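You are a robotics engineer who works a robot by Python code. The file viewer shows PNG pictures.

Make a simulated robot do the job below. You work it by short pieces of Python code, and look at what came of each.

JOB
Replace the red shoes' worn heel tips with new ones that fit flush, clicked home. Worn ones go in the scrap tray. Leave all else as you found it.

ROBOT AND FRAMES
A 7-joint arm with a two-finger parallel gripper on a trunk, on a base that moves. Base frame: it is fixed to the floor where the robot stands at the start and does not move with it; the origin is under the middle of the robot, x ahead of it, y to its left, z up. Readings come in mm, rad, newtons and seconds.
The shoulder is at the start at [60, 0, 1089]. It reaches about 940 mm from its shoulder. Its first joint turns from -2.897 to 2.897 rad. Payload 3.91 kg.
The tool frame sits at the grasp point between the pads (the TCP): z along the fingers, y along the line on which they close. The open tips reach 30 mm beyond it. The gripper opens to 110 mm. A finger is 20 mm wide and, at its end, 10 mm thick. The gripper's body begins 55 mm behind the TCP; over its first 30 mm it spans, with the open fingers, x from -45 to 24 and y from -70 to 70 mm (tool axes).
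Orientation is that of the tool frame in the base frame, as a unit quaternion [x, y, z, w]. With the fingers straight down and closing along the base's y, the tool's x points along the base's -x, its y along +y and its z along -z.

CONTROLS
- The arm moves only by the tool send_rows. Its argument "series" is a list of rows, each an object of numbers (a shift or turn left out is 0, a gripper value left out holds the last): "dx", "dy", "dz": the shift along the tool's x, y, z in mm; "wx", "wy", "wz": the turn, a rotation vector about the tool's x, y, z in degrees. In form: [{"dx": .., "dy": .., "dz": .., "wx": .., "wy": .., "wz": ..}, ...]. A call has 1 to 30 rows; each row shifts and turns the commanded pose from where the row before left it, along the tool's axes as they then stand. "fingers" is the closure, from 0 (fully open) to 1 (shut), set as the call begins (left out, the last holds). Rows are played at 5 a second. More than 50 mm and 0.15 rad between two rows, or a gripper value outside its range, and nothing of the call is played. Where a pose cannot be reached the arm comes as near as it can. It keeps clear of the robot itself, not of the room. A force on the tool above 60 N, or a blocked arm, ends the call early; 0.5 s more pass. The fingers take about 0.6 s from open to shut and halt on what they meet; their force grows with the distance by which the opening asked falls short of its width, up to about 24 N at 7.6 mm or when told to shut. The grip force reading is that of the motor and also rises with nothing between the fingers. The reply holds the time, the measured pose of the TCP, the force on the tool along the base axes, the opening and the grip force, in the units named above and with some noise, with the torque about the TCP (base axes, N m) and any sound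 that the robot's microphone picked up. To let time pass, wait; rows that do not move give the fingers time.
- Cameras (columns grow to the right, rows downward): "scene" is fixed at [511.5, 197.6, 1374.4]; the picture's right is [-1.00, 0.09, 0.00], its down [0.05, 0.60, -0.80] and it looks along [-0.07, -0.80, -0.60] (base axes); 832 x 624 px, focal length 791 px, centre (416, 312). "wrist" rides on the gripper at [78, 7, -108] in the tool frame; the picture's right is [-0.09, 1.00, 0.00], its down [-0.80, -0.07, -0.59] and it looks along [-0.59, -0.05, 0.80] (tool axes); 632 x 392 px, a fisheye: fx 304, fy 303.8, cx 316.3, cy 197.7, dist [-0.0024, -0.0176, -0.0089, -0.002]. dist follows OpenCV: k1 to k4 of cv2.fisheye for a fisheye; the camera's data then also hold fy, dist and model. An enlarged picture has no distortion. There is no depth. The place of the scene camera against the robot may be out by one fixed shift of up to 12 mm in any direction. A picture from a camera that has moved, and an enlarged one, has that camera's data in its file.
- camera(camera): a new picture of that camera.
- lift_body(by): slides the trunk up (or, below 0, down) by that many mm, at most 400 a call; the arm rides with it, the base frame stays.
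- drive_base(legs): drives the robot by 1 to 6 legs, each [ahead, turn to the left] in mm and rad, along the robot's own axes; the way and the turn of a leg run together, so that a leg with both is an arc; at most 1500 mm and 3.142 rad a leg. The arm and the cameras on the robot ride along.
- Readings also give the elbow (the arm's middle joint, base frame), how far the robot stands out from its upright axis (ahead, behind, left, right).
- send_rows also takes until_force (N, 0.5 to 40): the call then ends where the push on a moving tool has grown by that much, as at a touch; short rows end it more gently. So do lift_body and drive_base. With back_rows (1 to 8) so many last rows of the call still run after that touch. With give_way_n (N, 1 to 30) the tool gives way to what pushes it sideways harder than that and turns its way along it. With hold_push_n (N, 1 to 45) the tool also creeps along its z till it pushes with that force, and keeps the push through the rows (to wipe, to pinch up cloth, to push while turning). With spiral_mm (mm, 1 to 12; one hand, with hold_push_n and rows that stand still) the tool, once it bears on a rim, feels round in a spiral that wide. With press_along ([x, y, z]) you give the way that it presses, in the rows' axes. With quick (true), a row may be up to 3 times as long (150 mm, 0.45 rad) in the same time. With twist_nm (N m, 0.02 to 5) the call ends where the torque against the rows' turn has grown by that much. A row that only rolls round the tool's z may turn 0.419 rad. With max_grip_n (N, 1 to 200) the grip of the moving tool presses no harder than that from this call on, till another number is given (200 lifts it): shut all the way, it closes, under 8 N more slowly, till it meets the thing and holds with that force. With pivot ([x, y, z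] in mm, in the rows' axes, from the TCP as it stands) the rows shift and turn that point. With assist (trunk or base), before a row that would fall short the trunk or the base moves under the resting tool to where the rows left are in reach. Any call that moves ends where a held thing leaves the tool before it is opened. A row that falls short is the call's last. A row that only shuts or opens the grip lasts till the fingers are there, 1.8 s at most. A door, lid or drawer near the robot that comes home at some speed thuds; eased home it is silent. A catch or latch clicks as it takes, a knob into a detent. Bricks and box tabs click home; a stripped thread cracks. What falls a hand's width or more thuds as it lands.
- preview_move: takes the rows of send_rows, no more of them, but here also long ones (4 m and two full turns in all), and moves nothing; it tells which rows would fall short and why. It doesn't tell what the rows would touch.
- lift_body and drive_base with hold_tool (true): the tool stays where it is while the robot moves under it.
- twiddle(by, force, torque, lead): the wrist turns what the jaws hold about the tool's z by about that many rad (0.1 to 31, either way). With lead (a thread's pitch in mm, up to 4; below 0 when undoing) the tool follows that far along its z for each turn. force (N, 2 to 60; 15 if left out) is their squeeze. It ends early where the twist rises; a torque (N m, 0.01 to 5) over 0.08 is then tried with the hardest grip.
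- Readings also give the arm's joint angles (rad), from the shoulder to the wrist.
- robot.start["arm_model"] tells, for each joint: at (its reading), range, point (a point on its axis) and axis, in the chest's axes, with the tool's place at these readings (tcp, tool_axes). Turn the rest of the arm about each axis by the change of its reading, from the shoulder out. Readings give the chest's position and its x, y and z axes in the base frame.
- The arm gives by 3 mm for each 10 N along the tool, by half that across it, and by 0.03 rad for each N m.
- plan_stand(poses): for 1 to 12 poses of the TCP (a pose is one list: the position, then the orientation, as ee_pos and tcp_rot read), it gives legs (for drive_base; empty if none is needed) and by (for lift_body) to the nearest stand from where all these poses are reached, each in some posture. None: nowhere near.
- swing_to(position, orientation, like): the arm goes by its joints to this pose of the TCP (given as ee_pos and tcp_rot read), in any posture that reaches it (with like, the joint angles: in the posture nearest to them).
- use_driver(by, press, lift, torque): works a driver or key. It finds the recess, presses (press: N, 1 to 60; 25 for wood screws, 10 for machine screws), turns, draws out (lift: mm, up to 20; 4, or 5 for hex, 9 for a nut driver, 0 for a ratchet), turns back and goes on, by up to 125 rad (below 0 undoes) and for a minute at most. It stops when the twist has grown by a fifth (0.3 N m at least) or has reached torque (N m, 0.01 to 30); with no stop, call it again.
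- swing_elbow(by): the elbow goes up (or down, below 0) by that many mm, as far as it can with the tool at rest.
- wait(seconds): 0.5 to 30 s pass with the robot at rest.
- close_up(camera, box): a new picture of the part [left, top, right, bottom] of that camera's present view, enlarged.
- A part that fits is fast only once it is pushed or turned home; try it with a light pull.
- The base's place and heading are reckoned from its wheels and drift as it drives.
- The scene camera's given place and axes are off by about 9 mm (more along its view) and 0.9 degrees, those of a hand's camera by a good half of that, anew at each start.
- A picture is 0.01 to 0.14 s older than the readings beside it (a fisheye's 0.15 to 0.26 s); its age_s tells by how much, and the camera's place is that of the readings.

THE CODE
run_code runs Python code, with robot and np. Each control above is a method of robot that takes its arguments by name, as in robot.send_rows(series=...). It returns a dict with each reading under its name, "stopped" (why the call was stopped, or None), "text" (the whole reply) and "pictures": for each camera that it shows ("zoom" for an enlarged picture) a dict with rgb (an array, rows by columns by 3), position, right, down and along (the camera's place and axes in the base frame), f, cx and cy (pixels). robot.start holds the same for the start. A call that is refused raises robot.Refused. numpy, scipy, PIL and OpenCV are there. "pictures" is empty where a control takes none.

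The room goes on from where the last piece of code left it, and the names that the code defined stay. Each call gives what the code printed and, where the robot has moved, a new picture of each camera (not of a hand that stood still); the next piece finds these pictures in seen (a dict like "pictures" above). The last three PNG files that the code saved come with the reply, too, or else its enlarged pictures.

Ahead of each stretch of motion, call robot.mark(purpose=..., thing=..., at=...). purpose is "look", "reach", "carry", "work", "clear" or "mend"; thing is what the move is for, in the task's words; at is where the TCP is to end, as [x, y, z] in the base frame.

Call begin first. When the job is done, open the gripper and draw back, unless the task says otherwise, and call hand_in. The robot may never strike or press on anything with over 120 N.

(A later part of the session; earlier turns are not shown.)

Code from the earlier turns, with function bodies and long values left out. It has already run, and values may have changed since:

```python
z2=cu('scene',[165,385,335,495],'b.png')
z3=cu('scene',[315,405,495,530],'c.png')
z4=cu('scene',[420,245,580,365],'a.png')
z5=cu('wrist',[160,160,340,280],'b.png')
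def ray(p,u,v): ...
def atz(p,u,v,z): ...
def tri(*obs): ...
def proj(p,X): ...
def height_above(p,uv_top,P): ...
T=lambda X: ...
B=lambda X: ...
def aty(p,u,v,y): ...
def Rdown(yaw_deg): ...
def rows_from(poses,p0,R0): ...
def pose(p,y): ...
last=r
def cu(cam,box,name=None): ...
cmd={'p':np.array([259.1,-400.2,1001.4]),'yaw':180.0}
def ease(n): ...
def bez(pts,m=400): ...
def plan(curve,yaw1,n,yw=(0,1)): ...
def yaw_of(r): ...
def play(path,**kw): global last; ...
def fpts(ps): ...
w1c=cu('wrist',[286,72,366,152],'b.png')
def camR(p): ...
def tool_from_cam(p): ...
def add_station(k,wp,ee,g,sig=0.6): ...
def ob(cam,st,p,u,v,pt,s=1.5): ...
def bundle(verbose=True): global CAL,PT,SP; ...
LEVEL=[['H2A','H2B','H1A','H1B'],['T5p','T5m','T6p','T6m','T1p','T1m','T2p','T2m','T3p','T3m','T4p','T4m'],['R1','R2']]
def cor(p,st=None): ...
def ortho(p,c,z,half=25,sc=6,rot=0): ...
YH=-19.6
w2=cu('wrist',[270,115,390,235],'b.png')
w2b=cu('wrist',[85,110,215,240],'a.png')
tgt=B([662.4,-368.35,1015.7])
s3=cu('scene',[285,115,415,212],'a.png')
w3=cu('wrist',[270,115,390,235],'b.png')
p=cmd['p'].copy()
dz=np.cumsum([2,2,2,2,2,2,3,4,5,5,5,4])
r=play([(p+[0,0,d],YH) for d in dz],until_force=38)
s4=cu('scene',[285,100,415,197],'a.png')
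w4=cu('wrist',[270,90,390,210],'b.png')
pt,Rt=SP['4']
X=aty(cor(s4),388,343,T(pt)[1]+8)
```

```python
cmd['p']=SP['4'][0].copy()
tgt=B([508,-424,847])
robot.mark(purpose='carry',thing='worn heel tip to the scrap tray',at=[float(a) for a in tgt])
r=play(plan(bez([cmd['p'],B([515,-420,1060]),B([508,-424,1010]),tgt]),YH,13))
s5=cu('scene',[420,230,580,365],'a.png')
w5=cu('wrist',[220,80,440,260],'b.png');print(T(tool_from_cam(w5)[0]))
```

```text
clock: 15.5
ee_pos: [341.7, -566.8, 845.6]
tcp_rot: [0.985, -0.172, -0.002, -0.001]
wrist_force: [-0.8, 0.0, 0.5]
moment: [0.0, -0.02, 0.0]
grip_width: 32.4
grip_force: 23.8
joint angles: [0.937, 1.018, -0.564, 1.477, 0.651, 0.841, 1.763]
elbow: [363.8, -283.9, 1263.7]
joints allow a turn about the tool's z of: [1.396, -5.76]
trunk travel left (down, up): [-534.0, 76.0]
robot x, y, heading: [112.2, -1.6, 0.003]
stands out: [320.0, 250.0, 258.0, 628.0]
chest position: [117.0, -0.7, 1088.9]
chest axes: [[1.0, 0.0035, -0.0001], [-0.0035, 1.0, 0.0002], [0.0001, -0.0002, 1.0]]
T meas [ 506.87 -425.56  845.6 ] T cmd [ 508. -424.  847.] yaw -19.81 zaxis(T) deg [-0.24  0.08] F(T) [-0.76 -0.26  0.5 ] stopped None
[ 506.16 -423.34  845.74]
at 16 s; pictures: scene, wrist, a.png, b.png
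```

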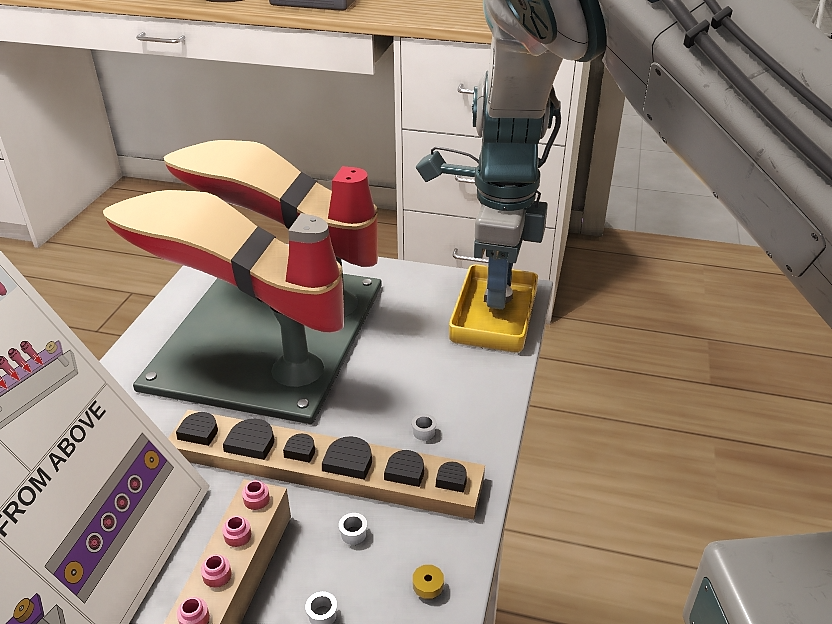

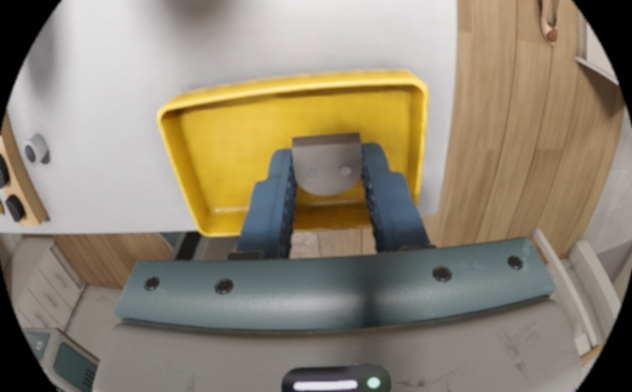

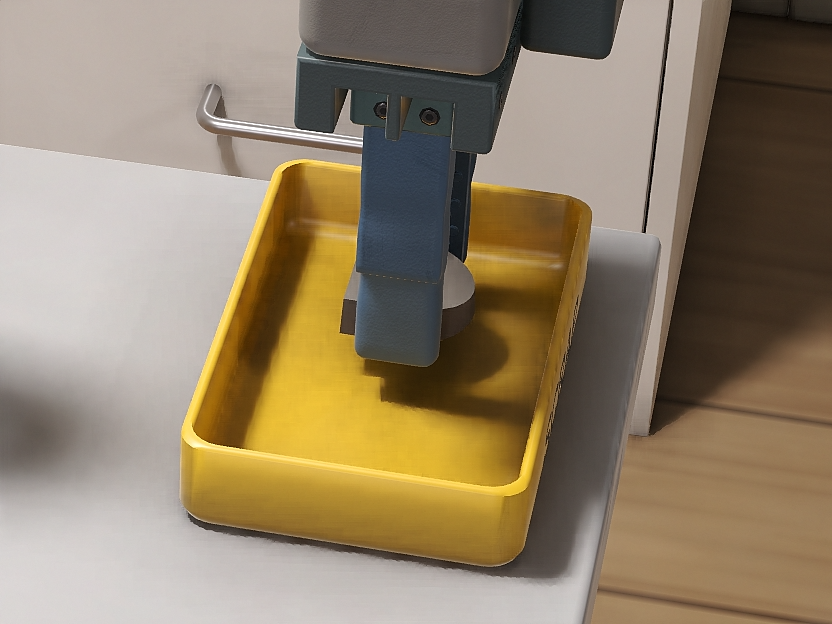

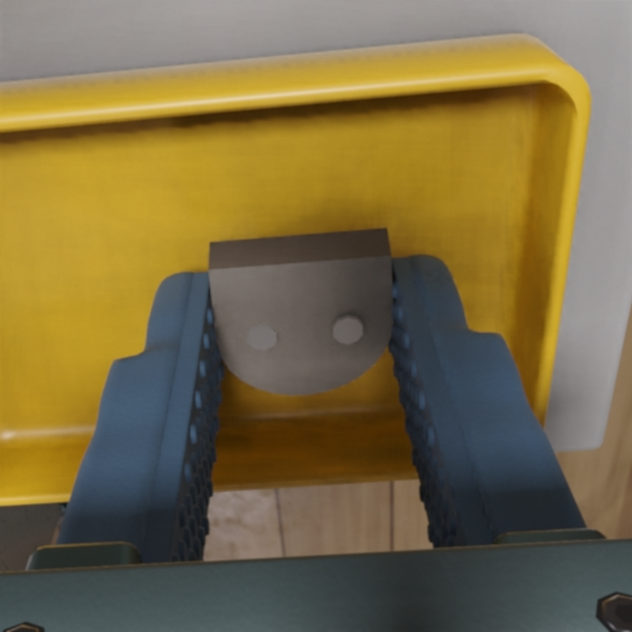

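```python
def sync(wp,r):
    pt,Rt=tool_from_cam(wp);cmd['p']=pt*0.6+np.array(r['ee_pos'])*0.4
sync(w5,last)
robot.mark(purpose='clear',thing='let go of the worn heel tip in the scrap tray',at=[float(a) for a in cmd['p']])
r=play([(cmd['p'],YH)],fingers=0.58)
tgt=B([664.2,-248.5,1018])
path=plan(bez([cmd['p'],B([506,-423,1010]),B([590,-275,1110]),B([664.2,-248.5,1095]),tgt]),YH,16)
print(np.array([T(p) for p,y in path]))
if r['grip_width']>43:
    robot.mark(purpose='reach',thing='worn heel tip of the near red shoe',at=[float(a) for a in B([664.2,-248.5,1015.7])])
    r=play(path)
    s6=cu('scene',[245,170,375,267],'a.png')
    w6=cu('wrist',[270,115,390,235],'b.png');print(T(tool_from_cam(w6)[0]))
    w6b=cu('wrist',[440,90,570,220],'c.png')
    add_station('6',w6,r['ee_pos'],r['grip_width'])
```

```text
clock: 16.1
ee_pos: [341.7, -566.5, 845.9]
tcp_rot: [0.985, -0.172, -0.002, -0.001]
wrist_force: [0.1, 0.2, -0.9]
mean force: [-0.18, 0.4, -0.28]
moment: [0.02, 0.03, -0.01]
grip_width: 46.6
grip_force: 0.1
joint angles: [0.937, 1.016, -0.564, 1.478, 0.651, 0.841, 1.763]
elbow: [362.9, -283.7, 1262.8]
joints allow a turn about the tool's z of: [1.396, -5.76]
trunk travel left (down, up): [-534.0, 76.0]
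robot x, y, heading: [112.2, -1.6, 0.003]
stands out: [320.0, 250.0, 258.0, 627.0]
chest position: [117.0, -0.7, 1088.9]
chest axes: [[1.0, 0.0035, -0.0001], [-0.0035, 1.0, 0.0002], [0.0001, -0.0002, 1.0]]
T meas [ 506.78 -425.27  845.9 ] T cmd [ 506.45 -424.23  845.68] yaw -19.81 zaxis(T) deg [-0.24  0.08] F(T) [ 0.03  0.22 -0.9 ] stopped None
[[ 506.46 -424.13  850.87]
 [ 506.9  -423.2   866.38]
 [ 508.92 -419.5   891.94]
 [ 513.46 -411.78  921.7 ]
 [ 520.25 -400.87  950.  ]
 [ 529.19 -387.28  976.48]
 [ 540.2  -371.45 1000.87]
 [ 553.23 -353.8  1022.89]
 [ 568.35 -334.68 1042.17]
 [ 585.73 -314.41 1058.08]
 [ 605.67 -293.41 1069.25]
 [ 628.34 -272.6  1072.51]
 [ 650.88 -255.76 1060.75]
 [ 661.9  -249.5  1038.52]
 [ 664.07 -248.55 1023.18]
 [ 664.2  -248.5  1018.  ]]
clock: 19.7
ee_pos: [549.6, -452.1, 1020.1]
tcp_rot: [0.985, -0.173, -0.002, -0.001]
wrist_force: [-0.5, 0.6, 0.4]
moment: [-0.01, -0.01, 0.03]
grip_width: 46.6
grip_force: 0.0
joint angles: [0.473, 0.761, -0.67, 1.424, 0.49, 1.131, 2.272]
elbow: [418.3, -150.5, 1344.7]
joints allow a turn about the tool's z of: [1.047, -6.283]
trunk travel left (down, up): [-534.0, 76.0]
robot x, y, heading: [112.2, -1.6, 0.003]
stands out: [529.0, 250.0, 258.0, 515.0]
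chest position: [116.9, -0.6, 1089.3]
chest axes: [[1.0, 0.0035, 0.0001], [-0.0035, 1.0, 0.0001], [-0.0001, -0.0001, 1.0]]
T meas [ 666.41 -249.7  1020.1 ] T cmd [ 664.2 -248.5 1018. ] yaw -19.92 zaxis(T) deg [-0.24  0.08] F(T) [-0.67  0.41  0.4 ] stopped None
[ 665.19 -249.84 1021.24]
at 20 s; pictures: scene, wrist, a.png, b.png, c.png
```

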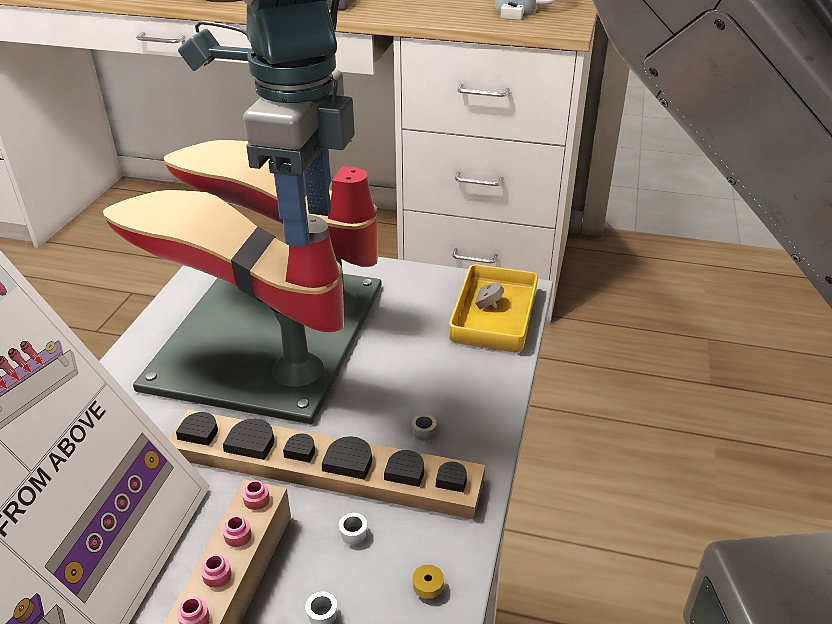

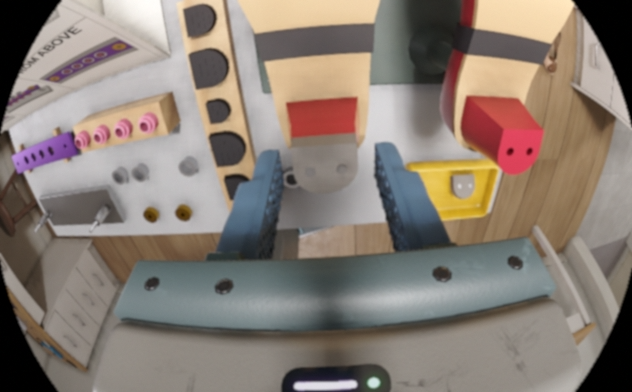

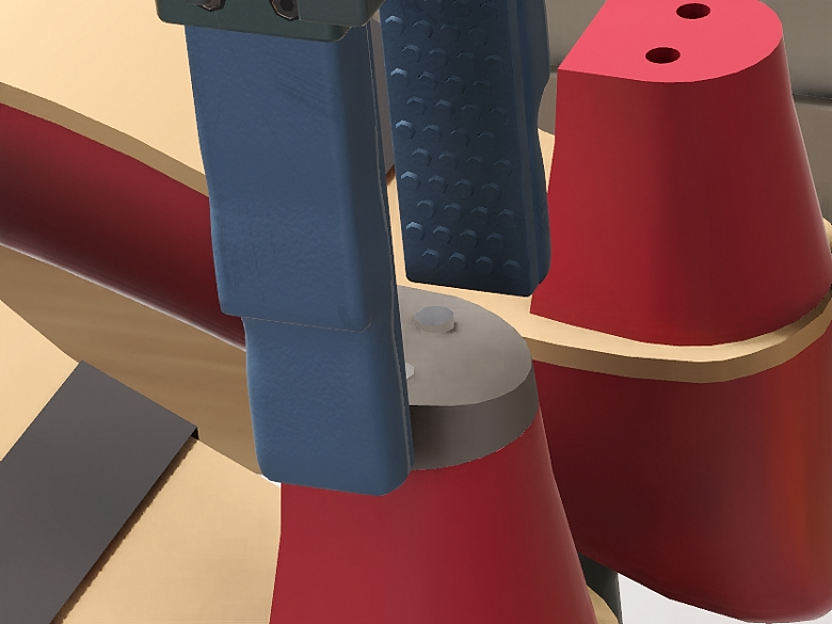

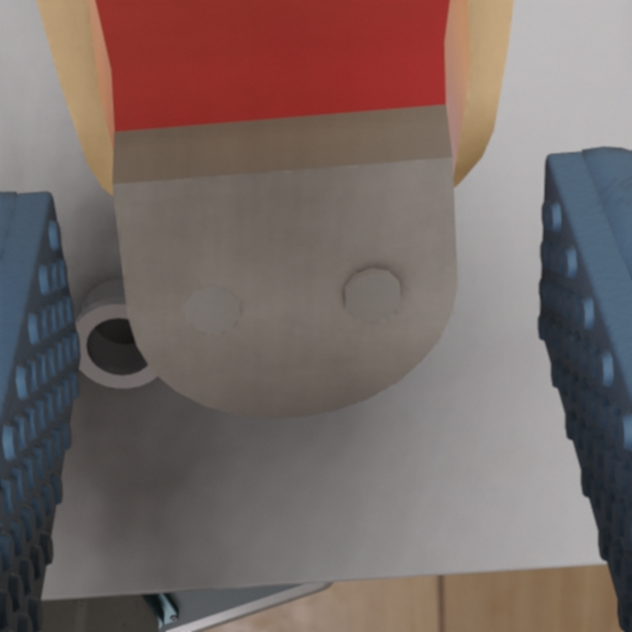

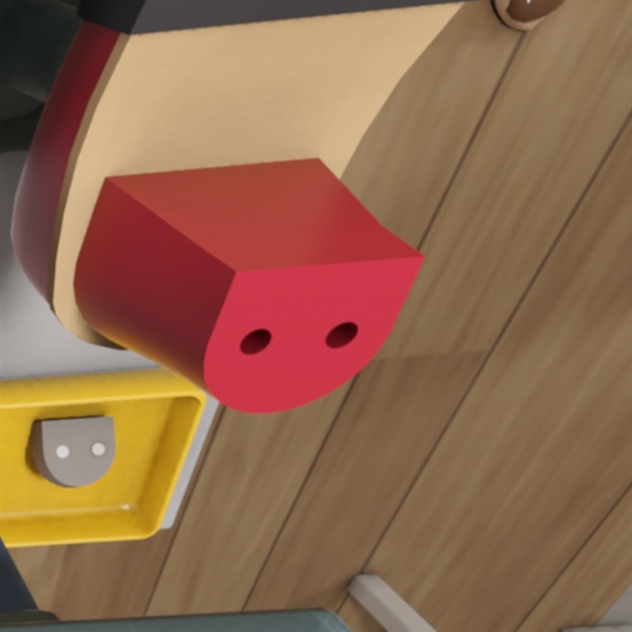

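```python
for n,u,v in [('H1A',113,184),('H1B',452,157),('H1C',114,131),('H1n1',213,310),('H1n2',372,295)]:ob('w','6',w6,u,v,n)
for n,u,v in [('H2C',237,271),('H2E',425,255),('H2h1',256,342),('H2h2',342,335),('H2D',106,177)]:ob('w','6',w6b,u,v,n)
ob('w','6',w6,52,192,('f',1,-1));ob('w','6',w6,547,154,('f',1,1))
ob('s','6',s6,532,296,('f',-1,1),2);ob('s','6',s6,407,280,('f',1,1),2);ob('s','6',s6,412,470,('f',-1,-1),3)
bundle()
for n in ('H1A','H1B','H1C'):print(n,SP['6'][1].T@(PT[n]-SP['6'][0]))
w6c=cu('wrist',[155,0,255,100],'a.png')
w6d=cu('wrist',[175,90,275,190],'b.png')
```

```text
scene [ -3.62 -16.08  -5.09   4.61  -2.88  -1.09] wrist [-0.4  -5.87  2.77  3.19  3.49 -5.54] fing [  9.77   0.88  29.96  24.04 -64.79  45.52  24.97] cost 30.515211268688503
0 [ 1.13 -0.15 -0.26 -0.42 -0.08  0.14] [ 261.83 -333.43 1001.72]
A [ 0.18 -0.15 -0.06 -0.11  0.11 -0.07] [ 374.16 -294.65 1001.38]
1 [-0.37  0.24  0.09 -0.4  -0.39  3.57] [ 663.98 -367.68 1069.76]
2 [ 0.16  0.38  0.4   0.49  0.68 -1.33] [ 662.48 -369.31 1015.92]
3 [-0.53  0.01  0.18  0.02 -0.04  0.01] [ 662.57 -368.02 1015.44]
4 [-0.06 -0.3  -0.09  0.03 -0.05  0.18] [ 664.22 -367.43 1054.74]
6 [ 0.47 -0.1  -0.53 -0.46  0.07 -0.24] [ 666.15 -249.72 1020.25]
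H1A [ 679.08 -232.69  995.42]
H1B [ 678.75 -264.47  995.45]
H1C [ 679.54 -232.15  984.78]
H1n1 [ 664.67 -240.51  995.96]
H1n2 [ 664.55 -256.32  995.58]
H2A [ 677.85 -352.22  995.36]
H2B [ 677.46 -384.16  995.36]
H2C [ 678.36 -351.65  984.77]
H2D [ 684.   -345.72  942.3 ]
H2E [ 677.85 -384.7   984.72]
H2h1 [ 663.21 -360.02  984.8 ]
H2h2 [ 663.04 -376.1   984.76]
H2n1 [ 663.19 -360.12  995.56]
H2n2 [ 663.13 -376.05  995.43]
R1 [ 478.07 -108.44  817.16]
R2 [ 477.57 -157.84  817.2 ]
T5m [ 530.76 -119.14  827.53]
T5p [ 562.6  -119.36  827.54]
T6m [ 491.29 -121.97  827.56]
T6p [ 516.01 -122.01  827.53]
bush [ 545.48 -201.11  813.86]
resid w 1 H2n2 [-0.04 -2.07]
H1A [ 12.69 -17.24  24.8 ]
H1B [12.87 14.54 24.79]
H1C [ 13.17 -17.8   35.44]
at 20 s; pictures: a.png, b.png
```

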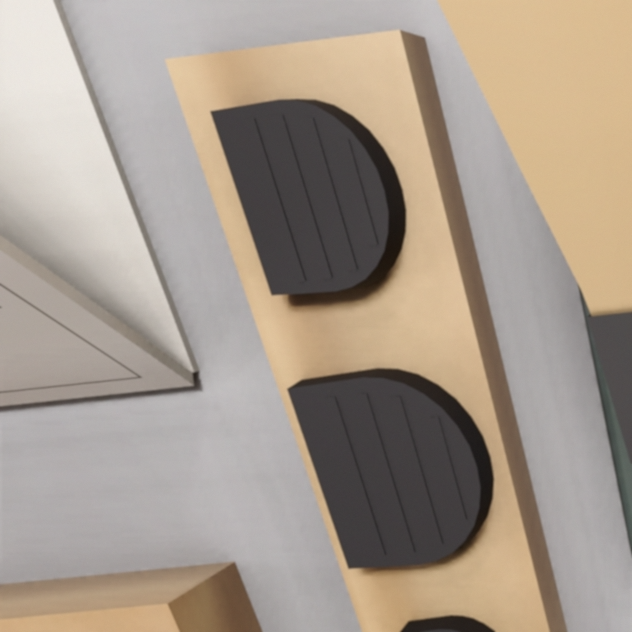

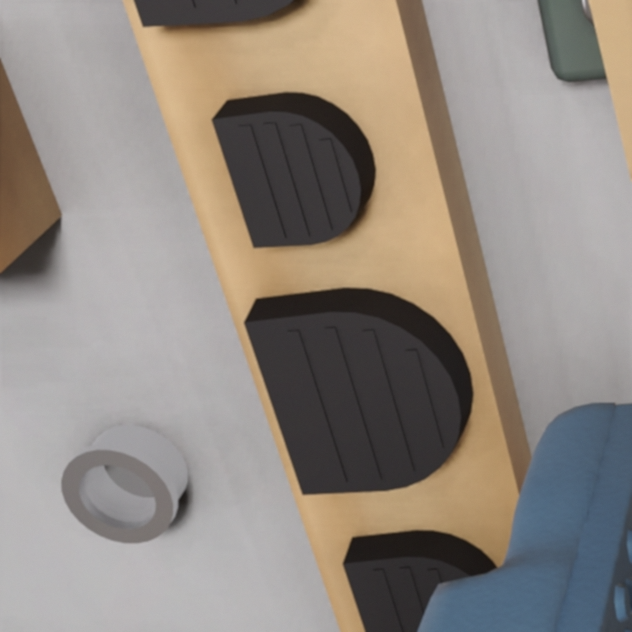

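```python
for n,(ps,a,b),(pw,c,d) in [('T1p',(z2,53,272),(w6c,211,111)),('T1m',(z2,206,301),(w6c,272,294)),('T2p',(z2,283,332),(w6c,288,388)),('T2m',(z2,480,369),(w6c,349,567)),
 ('T3p',(z2,579,360),(w6d,212,119)),('T3m',(z2,703,383),(w6d,254,247)),('T4p',(z3,31,293),(w6d,245,321)),('T4m',(z3,226,330),(w6d,303,494)),('R3',(z2,113,163),(w6c,401,30)),('board',(z2,220,537),(w6c,196,372))]:
    ob('s',None,ps,a,b,n);ob('w','6',pw,c,d,n)
ob('w','6',w6d,343,563,'T5p');LEVEL[2].append('R3')
cmd['p']=SP['6'][0].copy()
tgt=B([664.0,-248.4,1015.9])
robot.mark(purpose='reach',thing='worn heel tip of the near red shoe',at=[float(a) for a in tgt])
r=play([(tgt,YH)])
pt=tool_from_cam(r['pictures']['wrist'])[0]*0.6+0.4*np.array(r['ee_pos']);print(T(pt))
if np.abs(pt-tgt).max()<1.6:
    r=play([(tgt,YH)],fingers=1.0)
s7=cu('scene',[245,170,375,267],'a.png')
w7=cu('wrist',[270,115,390,235],'b.png');print(T(tool_from_cam(w7)[0]))
add_station('7',w7,r['ee_pos'],r['grip_width'])
```

```text
clock: 20.4
ee_pos: [548.7, -451.8, 1015.4]
tcp_rot: [0.985, -0.172, -0.002, -0.001]
wrist_force: [-0.5, 0.3, -0.3]
moment: [0.03, 0.01, 0.03]
grip_width: 46.6
grip_force: 0.1
joint angles: [0.471, 0.759, -0.668, 1.44, 0.492, 1.117, 2.269]
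elbow: [419.5, -148.2, 1342.9]
joints allow a turn about the tool's z of: [1.047, -6.283]
trunk travel left (down, up): [-534.0, 76.0]
robot x, y, heading: [112.2, -1.6, 0.003]
stands out: [528.0, 250.0, 258.0, 513.0]
chest position: [117.0, -0.5, 1089.3]
chest axes: [[1.0, 0.0035, 0.0], [-0.0035, 1.0, 0.0], [0.0, 0.0, 1.0]]
T meas [ 665.46 -249.71 1015.4 ] T cmd [ 664.  -248.4 1015.9] yaw -19.81 zaxis(T) deg [-0.24  0.08] F(T) [-0.57  0.12 -0.3 ] stopped None
Traceback (most recent call last):
  File "code23", line 10, in <module>
    pt=tool_from_cam(r['pictures']['wrist'])[0]*0.6+0.4*np.array(r['ee_pos']);print(T(pt))
                     ~~~~~~~~~~~~~^^^^^^^^^
KeyError: 'wrist'
at 20 s; pictures: scene, wrist
```

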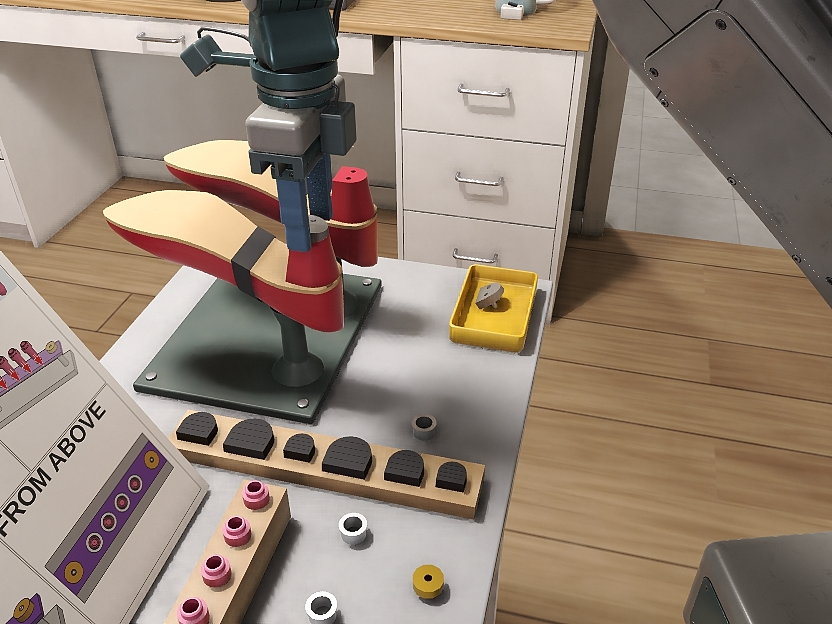

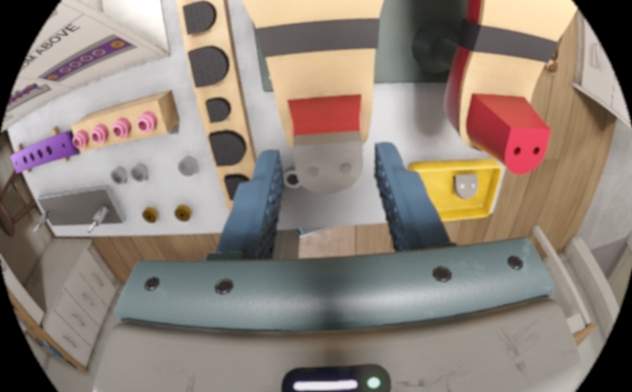

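```python
print(T(tool_from_cam(seen['wrist'])[0]))
r=play([(tgt,YH)],fingers=1.0)
s7=cu('scene',[245,170,375,267],'a.png')
w7=cu('wrist',[270,115,390,235],'b.png');print(T(tool_from_cam(w7)[0]))
add_station('7',w7,r['ee_pos'],r['grip_width'])
```

```text
[ 663.46 -249.13 1015.22]
clock: 20.9
ee_pos: [548.6, -452.0, 1015.9]
tcp_rot: [0.985, -0.173, -0.002, -0.002]
wrist_force: [-1.2, -0.6, 0.8]
mean force: [-0.29, -0.06, -0.13]
moment: [0.03, -0.02, 0.0]
grip_width: 32.7
grip_force: 24.0
joint angles: [0.471, 0.759, -0.668, 1.438, 0.492, 1.119, 2.269]
elbow: [419.5, -148.2, 1342.9]
joints allow a turn about the tool's z of: [1.047, -6.283]
trunk travel left (down, up): [-534.0, 76.0]
robot x, y, heading: [112.2, -1.6, 0.003]
stands out: [527.0, 250.0, 258.0, 513.0]
chest position: [117.0, -0.6, 1089.3]
chest axes: [[1.0, 0.0035, 0.0], [-0.0035, 1.0, 0.0001], [0.0, -0.0001, 1.0]]
T meas [ 665.43 -249.93 1015.9 ] T cmd [ 664.  -248.4 1015.9] yaw -19.92 zaxis(T) deg [-0.26  0.19] F(T) [-0.94 -0.96  0.8 ] stopped None
[ 663.34 -248.58 1017.44]
at 21 s; pictures: scene, wrist, a.png, b.png
```

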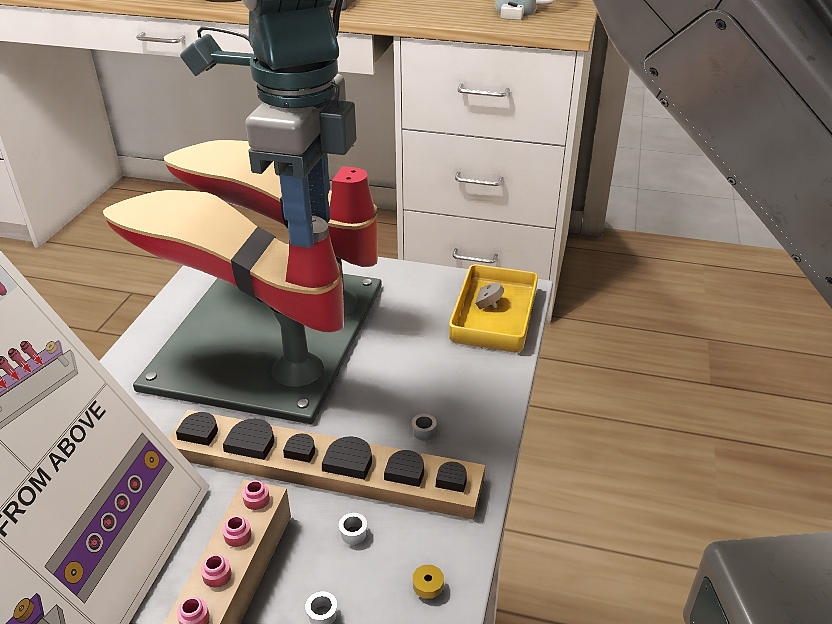

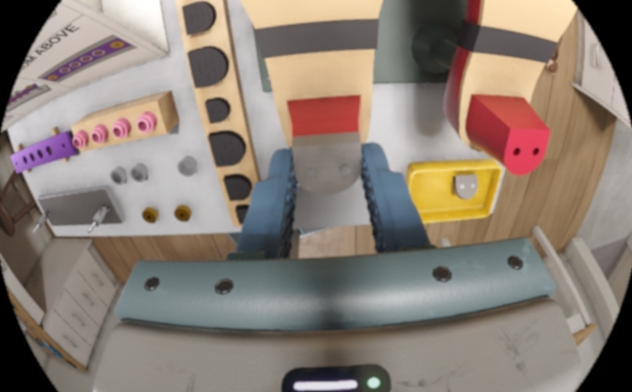

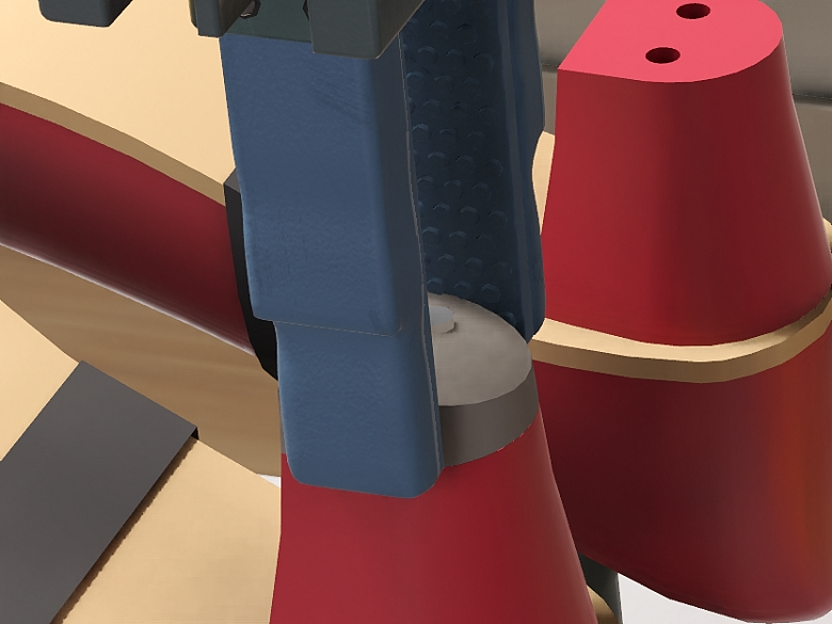

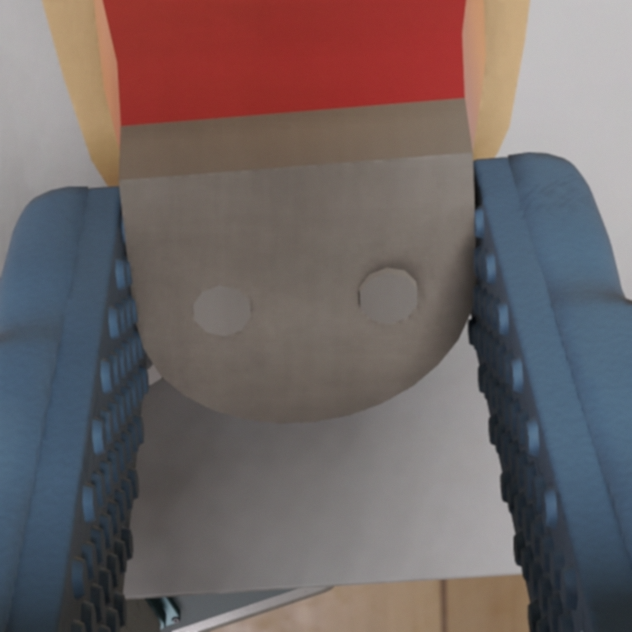

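```python
for n,u,v in [('H1A',120,179),('H1B',472,152),('H1C',121,125),('H1n1',222,310),('H1n2',389,295),('H1E',464,98)]:ob('w','7',w7,u,v,n)
ob('s','7',s7,441,471,('f',-1,-1),3)
p=cmd['p'].copy()
robot.mark(purpose='work',thing='pull the worn heel tip off the near red shoe',at=[float(a) for a in p+[0,0,dz[-1]]])
r=play([(p+[0,0,d],YH) for d in dz],until_force=38)
s8=cu('scene',[245,150,375,247],'a.png')
w8=cu('wrist',[270,90,390,210],'b.png');print(T(tool_from_cam(w8)[0]))
add_station('8',w8,r['ee_pos'],r['grip_width'])
```

```text
clock: 23.7
ee_pos: [546.5, -448.3, 1053.2]
tcp_rot: [0.985, -0.172, -0.001, -0.001]
wrist_force: [0.6, 0.0, -1.7]
moment: [0.02, 0.02, 0.01]
grip_width: 32.7
grip_force: 24.1
joint angles: [0.461, 0.714, -0.691, 1.405, 0.464, 1.19, 2.286]
elbow: [411.2, -141.7, 1356.4]
joints allow a turn about the tool's z of: [1.047, -6.283]
trunk travel left (down, up): [-534.0, 76.0]
robot x, y, heading: [112.2, -1.6, 0.003]
stands out: [526.0, 250.0, 258.0, 512.0]
chest position: [117.0, -0.6, 1089.3]
chest axes: [[1.0, 0.0035, -0.0001], [-0.0035, 1.0, 0.0001], [0.0001, -0.0001, 1.0]]
heard: pop
T meas [ 662.25 -247.11 1053.2 ] T cmd [ 664.  -248.4 1053.9] yaw -19.81 zaxis(T) deg [-0.13  0.1 ] F(T) [ 0.57  0.19 -1.7 ] stopped None
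[ 662.11 -247.76 1054.39]
at 24 s; pictures: scene, wrist, a.png, b.png
```

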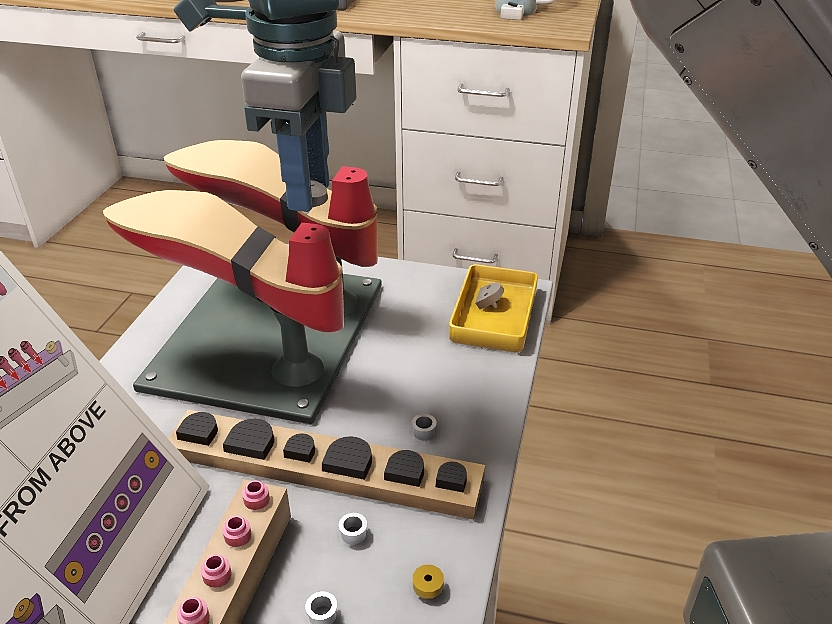

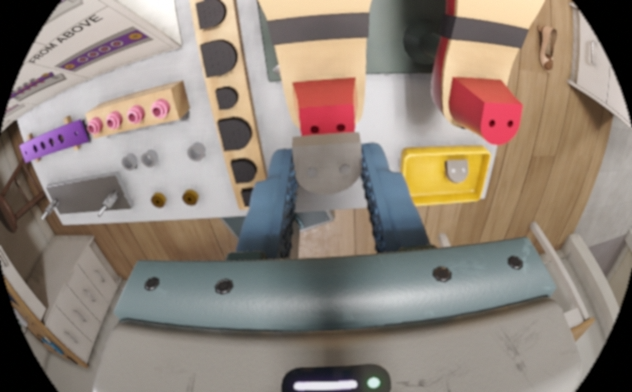

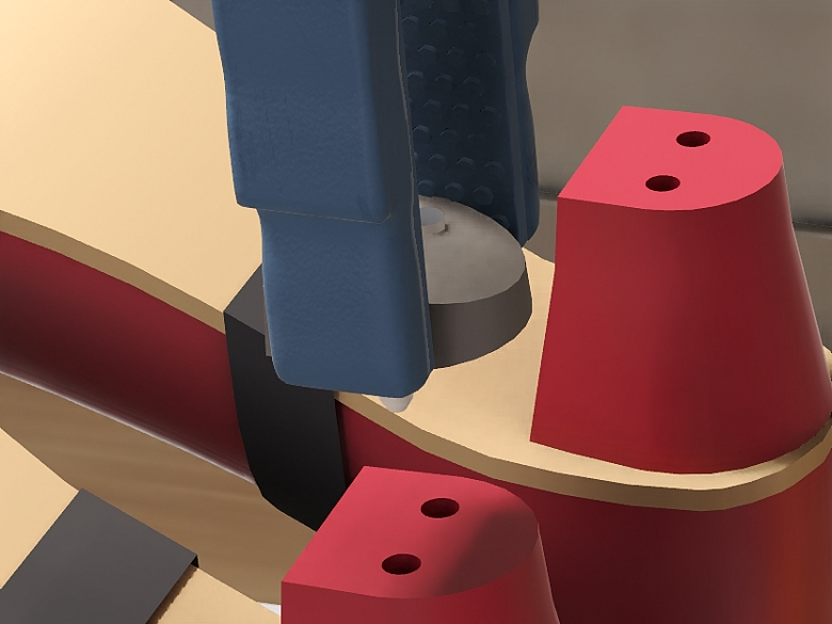

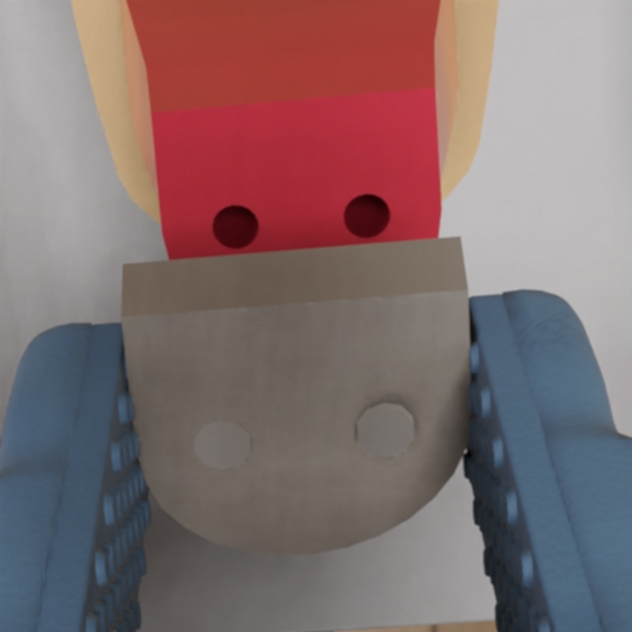

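```python
for n,u,v in [('H1C',151,110),('H1E',435,88),('H1h1',235.5,226.5),('H1h2',366.5,216)]:ob('w','8',w8,u,v,n)
for n,u,v in [('H1E',364,466),('H1h1',401,564),('H1h2',440,507.5)]:ob('s',None,s8,u,v,n)
ob('s','8',s8,434,368,('f',-1,-1),3)
bundle()
cmd['p']=SP['8'][0].copy()
YR=YH+90
tgt=B([508,-376,847.5])
robot.mark(purpose='carry',thing='worn heel tip to the scrap tray',at=[float(a) for a in tgt])
r=play(plan(bez([cmd['p'],B([525,-345,1060]),B([508,-376,1010]),tgt]),YR,17,(0,0.85)))
s9=cu('scene',[420,230,580,365],'a.png')
w9=cu('wrist',[220,80,440,260],'b.png');print(T(tool_from_cam(w9)[0]))
```

```text
scene [ -3.61 -16.36  -5.96   3.71  -2.69  -1.1 ] wrist [-0.37 -5.87  2.8   3.18  3.15 -5.5 ] fing [  9.76   0.88  29.96  24.05 -64.78  45.53  24.98] cost 40.33078358616525
0 [ 1.35 -0.28 -0.19 -0.57 -0.08 -0.03] [ 262.08 -333.49 1001.79]
A [ 0.26 -0.32 -0.07 -0.21  0.22 -0.06] [ 374.29 -294.79 1001.36]
1 [-0.44  0.2   0.11 -0.72 -0.44  3.48] [ 663.94 -367.74 1069.78]
2 [ 0.09  0.32  0.44  0.35  0.65 -1.43] [ 662.43 -369.39 1015.96]
3 [-0.6  -0.06  0.23  0.01 -0.03  0.01] [ 662.52 -368.11 1015.49]
4 [-0.12 -0.35 -0.06  0.02 -0.03  0.17] [ 664.18 -367.5  1054.77]
6 [ 0.43 -0.21 -0.45 -0.14  0.4  -0.35] [ 666.16 -249.84 1020.33]
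7 [ 0.05  0.6  -0.16 -0.06 -0.03 -0.12] [ 664.03 -248.54 1016.66]
8 [ 0.09  0.01  0.01  0.13 -0.09  0.18] [ 662.25 -247.46 1053.93]
H1A [ 679.05 -232.78  995.44]
H1B [ 678.73 -264.63  995.49]
H1C [ 679.55 -232.22  984.87]
H1E [ 679.18 -265.24  984.94]
H1h1 [ 664.43 -240.56  984.98]
H1h2 [ 664.24 -256.67  984.96]
H1n1 [ 664.61 -240.6   995.97]
H1n2 [ 664.54 -256.51  995.64]
H2A [ 677.79 -352.31  995.41]
H2B [ 677.41 -384.25  995.41]
H2C [ 678.34 -351.75  984.9 ]
H2D [ 683.95 -345.83  942.4 ]
H2E [ 677.82 -384.78  984.85]
H2h1 [ 663.17 -360.09  984.93]
H2h2 [ 663.01 -376.17  984.89]
H2n1 [ 663.15 -360.21  995.63]
H2n2 [ 663.09 -376.13  995.51]
R1 [ 478.15 -108.7   817.35]
R2 [ 477.65 -158.07  817.38]
R3 [ 776.25 -161.12  817.36]
T1m [ 735.17 -121.37  827.7 ]
T1p [ 766.99 -121.56  827.7 ]
T2m [ 677.52 -117.36  827.68]
T2p [ 717.32 -117.54  827.68]
T3m [ 635.51 -123.69  827.72]
T3p [ 660.2  -123.81  827.7 ]
T4m [ 580.72 -116.32  827.67]
T4p [ 620.55 -116.71  827.63]
T5m [ 530.8  -119.39  827.68]
T5p [ 562.68 -119.71  827.66]
T6m [ 491.36 -122.22  827.71]
T6p [ 516.06 -122.25  827.68]
board [720.35 -86.05 804.23]
bush [ 545.51 -201.33  814.07]
resid w 1 H2n2 [-0.03 -2.07]
resid s None board [-2.66  0.  ]
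clock: 27.4
ee_pos: [358.0, -518.6, 847.5]
tcp_rot: [0.819, 0.574, 0.0, -0.001]
wrist_force: [-0.1, 0.8, -0.1]
moment: [-0.02, -0.02, -0.01]
grip_width: 32.7
grip_force: 24.3
joint angles: [1.052, 0.871, -0.26, 1.653, 0.325, 0.661, 0.436]
elbow: [325.9, -276.1, 1304.5]
joints allow a turn about the tool's z of: [3.142, -4.363]
trunk travel left (down, up): [-534.0, 76.0]
robot x, y, heading: [112.2, -1.6, 0.003]
stands out: [301.0, 250.0, 258.0, 569.0]
chest position: [117.0, -0.7, 1089.3]
chest axes: [[1.0, 0.0035, -0.0001], [-0.0035, 1.0, 0.0002], [0.0001, -0.0002, 1.0]]
T meas [ 506.68 -374.68  847.5 ] T cmd [ 508.  -376.   847.5] yaw 70.05 zaxis(T) deg [-0.09  0.07] F(T) [-0.35  0.72 -0.1 ] stopped None
[ 506.54 -373.5   847.63]
at 27 s; pictures: scene, wrist, a.png, b.png
```

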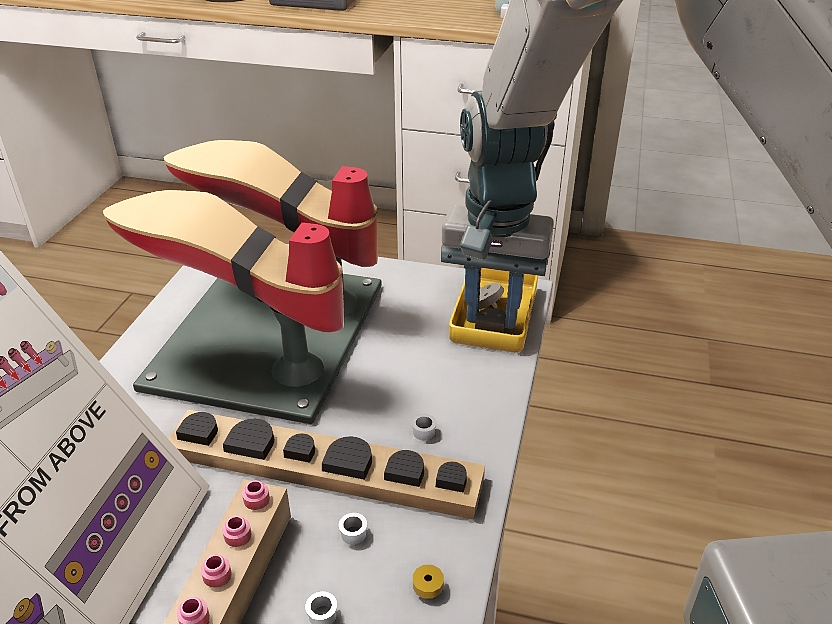

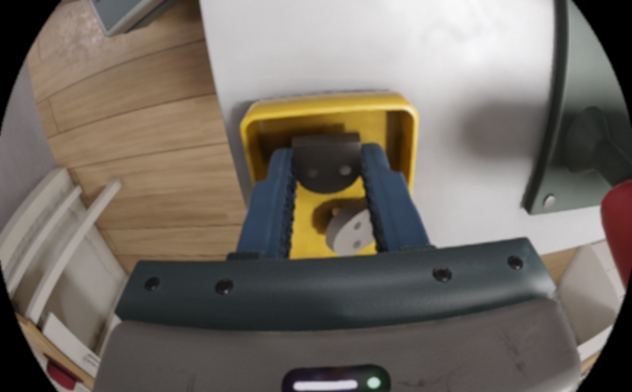

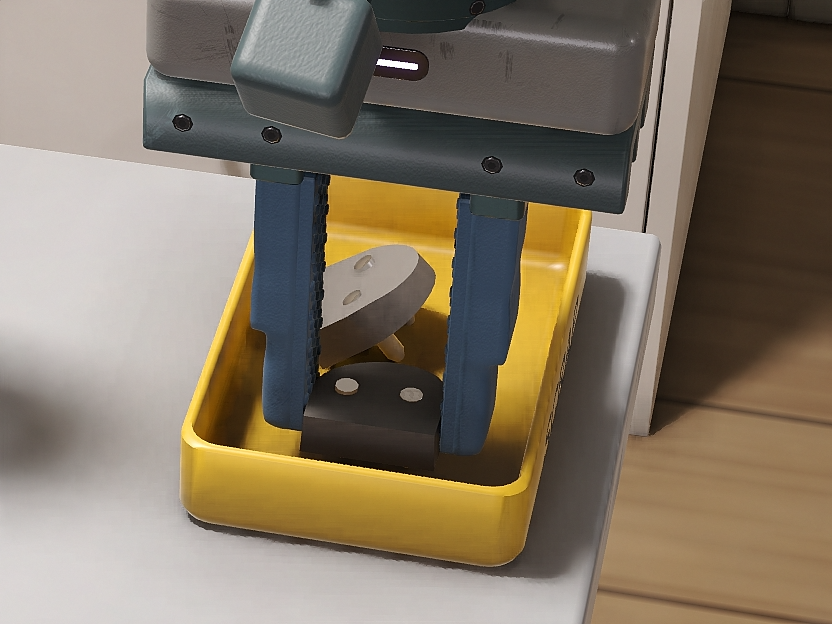

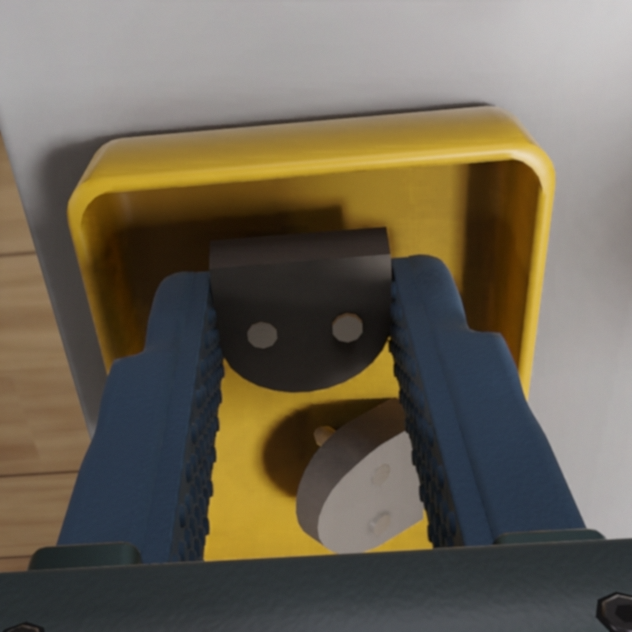

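```python
add_station('9',w9,last['ee_pos'],last['grip_width'])
for u,v,b in [(181.5,122.5,('b',0,1)),(271,134.5,('b',1,1)),(491.5,165,('b',1,-1)),(584,177.5,('b',0,-1))]:ob('s','9',s9,u,v,b)
sync(w9,last)
robot.mark(purpose='clear',thing='let go of the worn heel tip in the scrap tray',at=[float(a) for a in cmd['p']])
r=play([(cmd['p'],YR)],fingers=0.653)
tgt=B([547.4,-134.6,867])
path=plan(bez([cmd['p'],B([507,-374,925]),B([547.4,-134.6,930]),tgt]),YR,11)
print(np.array([T(p) for p,y in path]))
if r['grip_width']>37:
    robot.mark(purpose='reach',thing='new heel tip of the fitting (middle) size',at=[float(a) for a in B([547.4,-134.6,849])])
    r=play(path)
    s10=cu('scene',[335,400,475,505],'a.png')
    w10=cu('wrist',[220,60,440,260],'b.png');print(T(tool_from_cam(w10)[0]))
    w10b=cu('wrist',[270,90,390,210],'c.png')
    add_station('10',w10,r['ee_pos'],r['grip_width'])
```

```text
clock: 28.0
ee_pos: [357.7, -518.8, 847.6]
tcp_rot: [0.819, 0.574, 0.0, -0.001]
wrist_force: [-0.1, -0.6, -0.1]
mean force: [0.22, 0.28, -0.08]
moment: [0.0, -0.01, 0.0]
grip_width: 38.2
grip_force: 0.0
joint angles: [1.054, 0.871, -0.26, 1.653, 0.325, 0.661, 0.436]
elbow: [325.9, -276.1, 1304.5]
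joints allow a turn about the tool's z of: [3.142, -4.363]
trunk travel left (down, up): [-534.0, 76.0]
robot x, y, heading: [112.2, -1.6, 0.003]
stands out: [300.0, 250.0, 258.0, 569.0]
chest position: [117.0, -0.6, 1089.3]
chest axes: [[1.0, 0.0035, -0.0001], [-0.0035, 1.0, 0.0001], [0.0001, -0.0001, 1.0]]
T meas [ 506.46 -374.96  847.6 ] T cmd [ 506.6  -373.97  847.58] yaw 70.05 zaxis(T) deg [-0.09  0.07] F(T) [ 0.1 -0.6 -0.1] stopped None
[[ 506.71 -373.48  853.53]
 [ 507.98 -366.46  869.79]
 [ 511.9  -343.8   888.5 ]
 [ 517.53 -310.87  901.31]
 [ 523.44 -276.18  908.03]
 [ 529.42 -240.92  910.34]
 [ 535.39 -205.64  908.43]
 [ 541.24 -171.08  901.13]
 [ 545.64 -145.04  887.56]
 [ 547.28 -135.34  872.91]
 [ 547.4  -134.6   867.  ]]
clock: 30.7
ee_pos: [476.5, -307.7, 865.5]
tcp_rot: [0.819, 0.574, 0.0, -0.001]
wrist_force: [0.4, -0.4, 0.4]
moment: [0.02, -0.01, -0.03]
grip_width: 38.2
grip_force: 0.0
joint angles: [0.585, 0.646, -0.26, 2.1, 0.368, 0.442, 0.789]
elbow: [386.2, -148.3, 1370.0]
joints allow a turn about the tool's z of: [2.967, -5.061]
trunk travel left (down, up): [-534.0, 76.0]
robot x, y, heading: [112.1, -1.6, 0.003]
stands out: [419.0, 250.0, 258.0, 366.0]
chest position: [116.9, -0.5, 1089.3]
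chest axes: [[1.0, 0.0035, 0.0], [-0.0035, 1.0, 0.0], [0.0, 0.0, 1.0]]
T meas [ 550.48 -136.76  865.5 ] T cmd [ 547.4 -134.6  867. ] yaw 70.05 zaxis(T) deg [-0.09  0.07] F(T) [ 0.51 -0.25  0.4 ] stopped None
[ 550.02 -135.96  866.07]
at 31 s; pictures: scene, wrist, a.png, b.png, c.png
```

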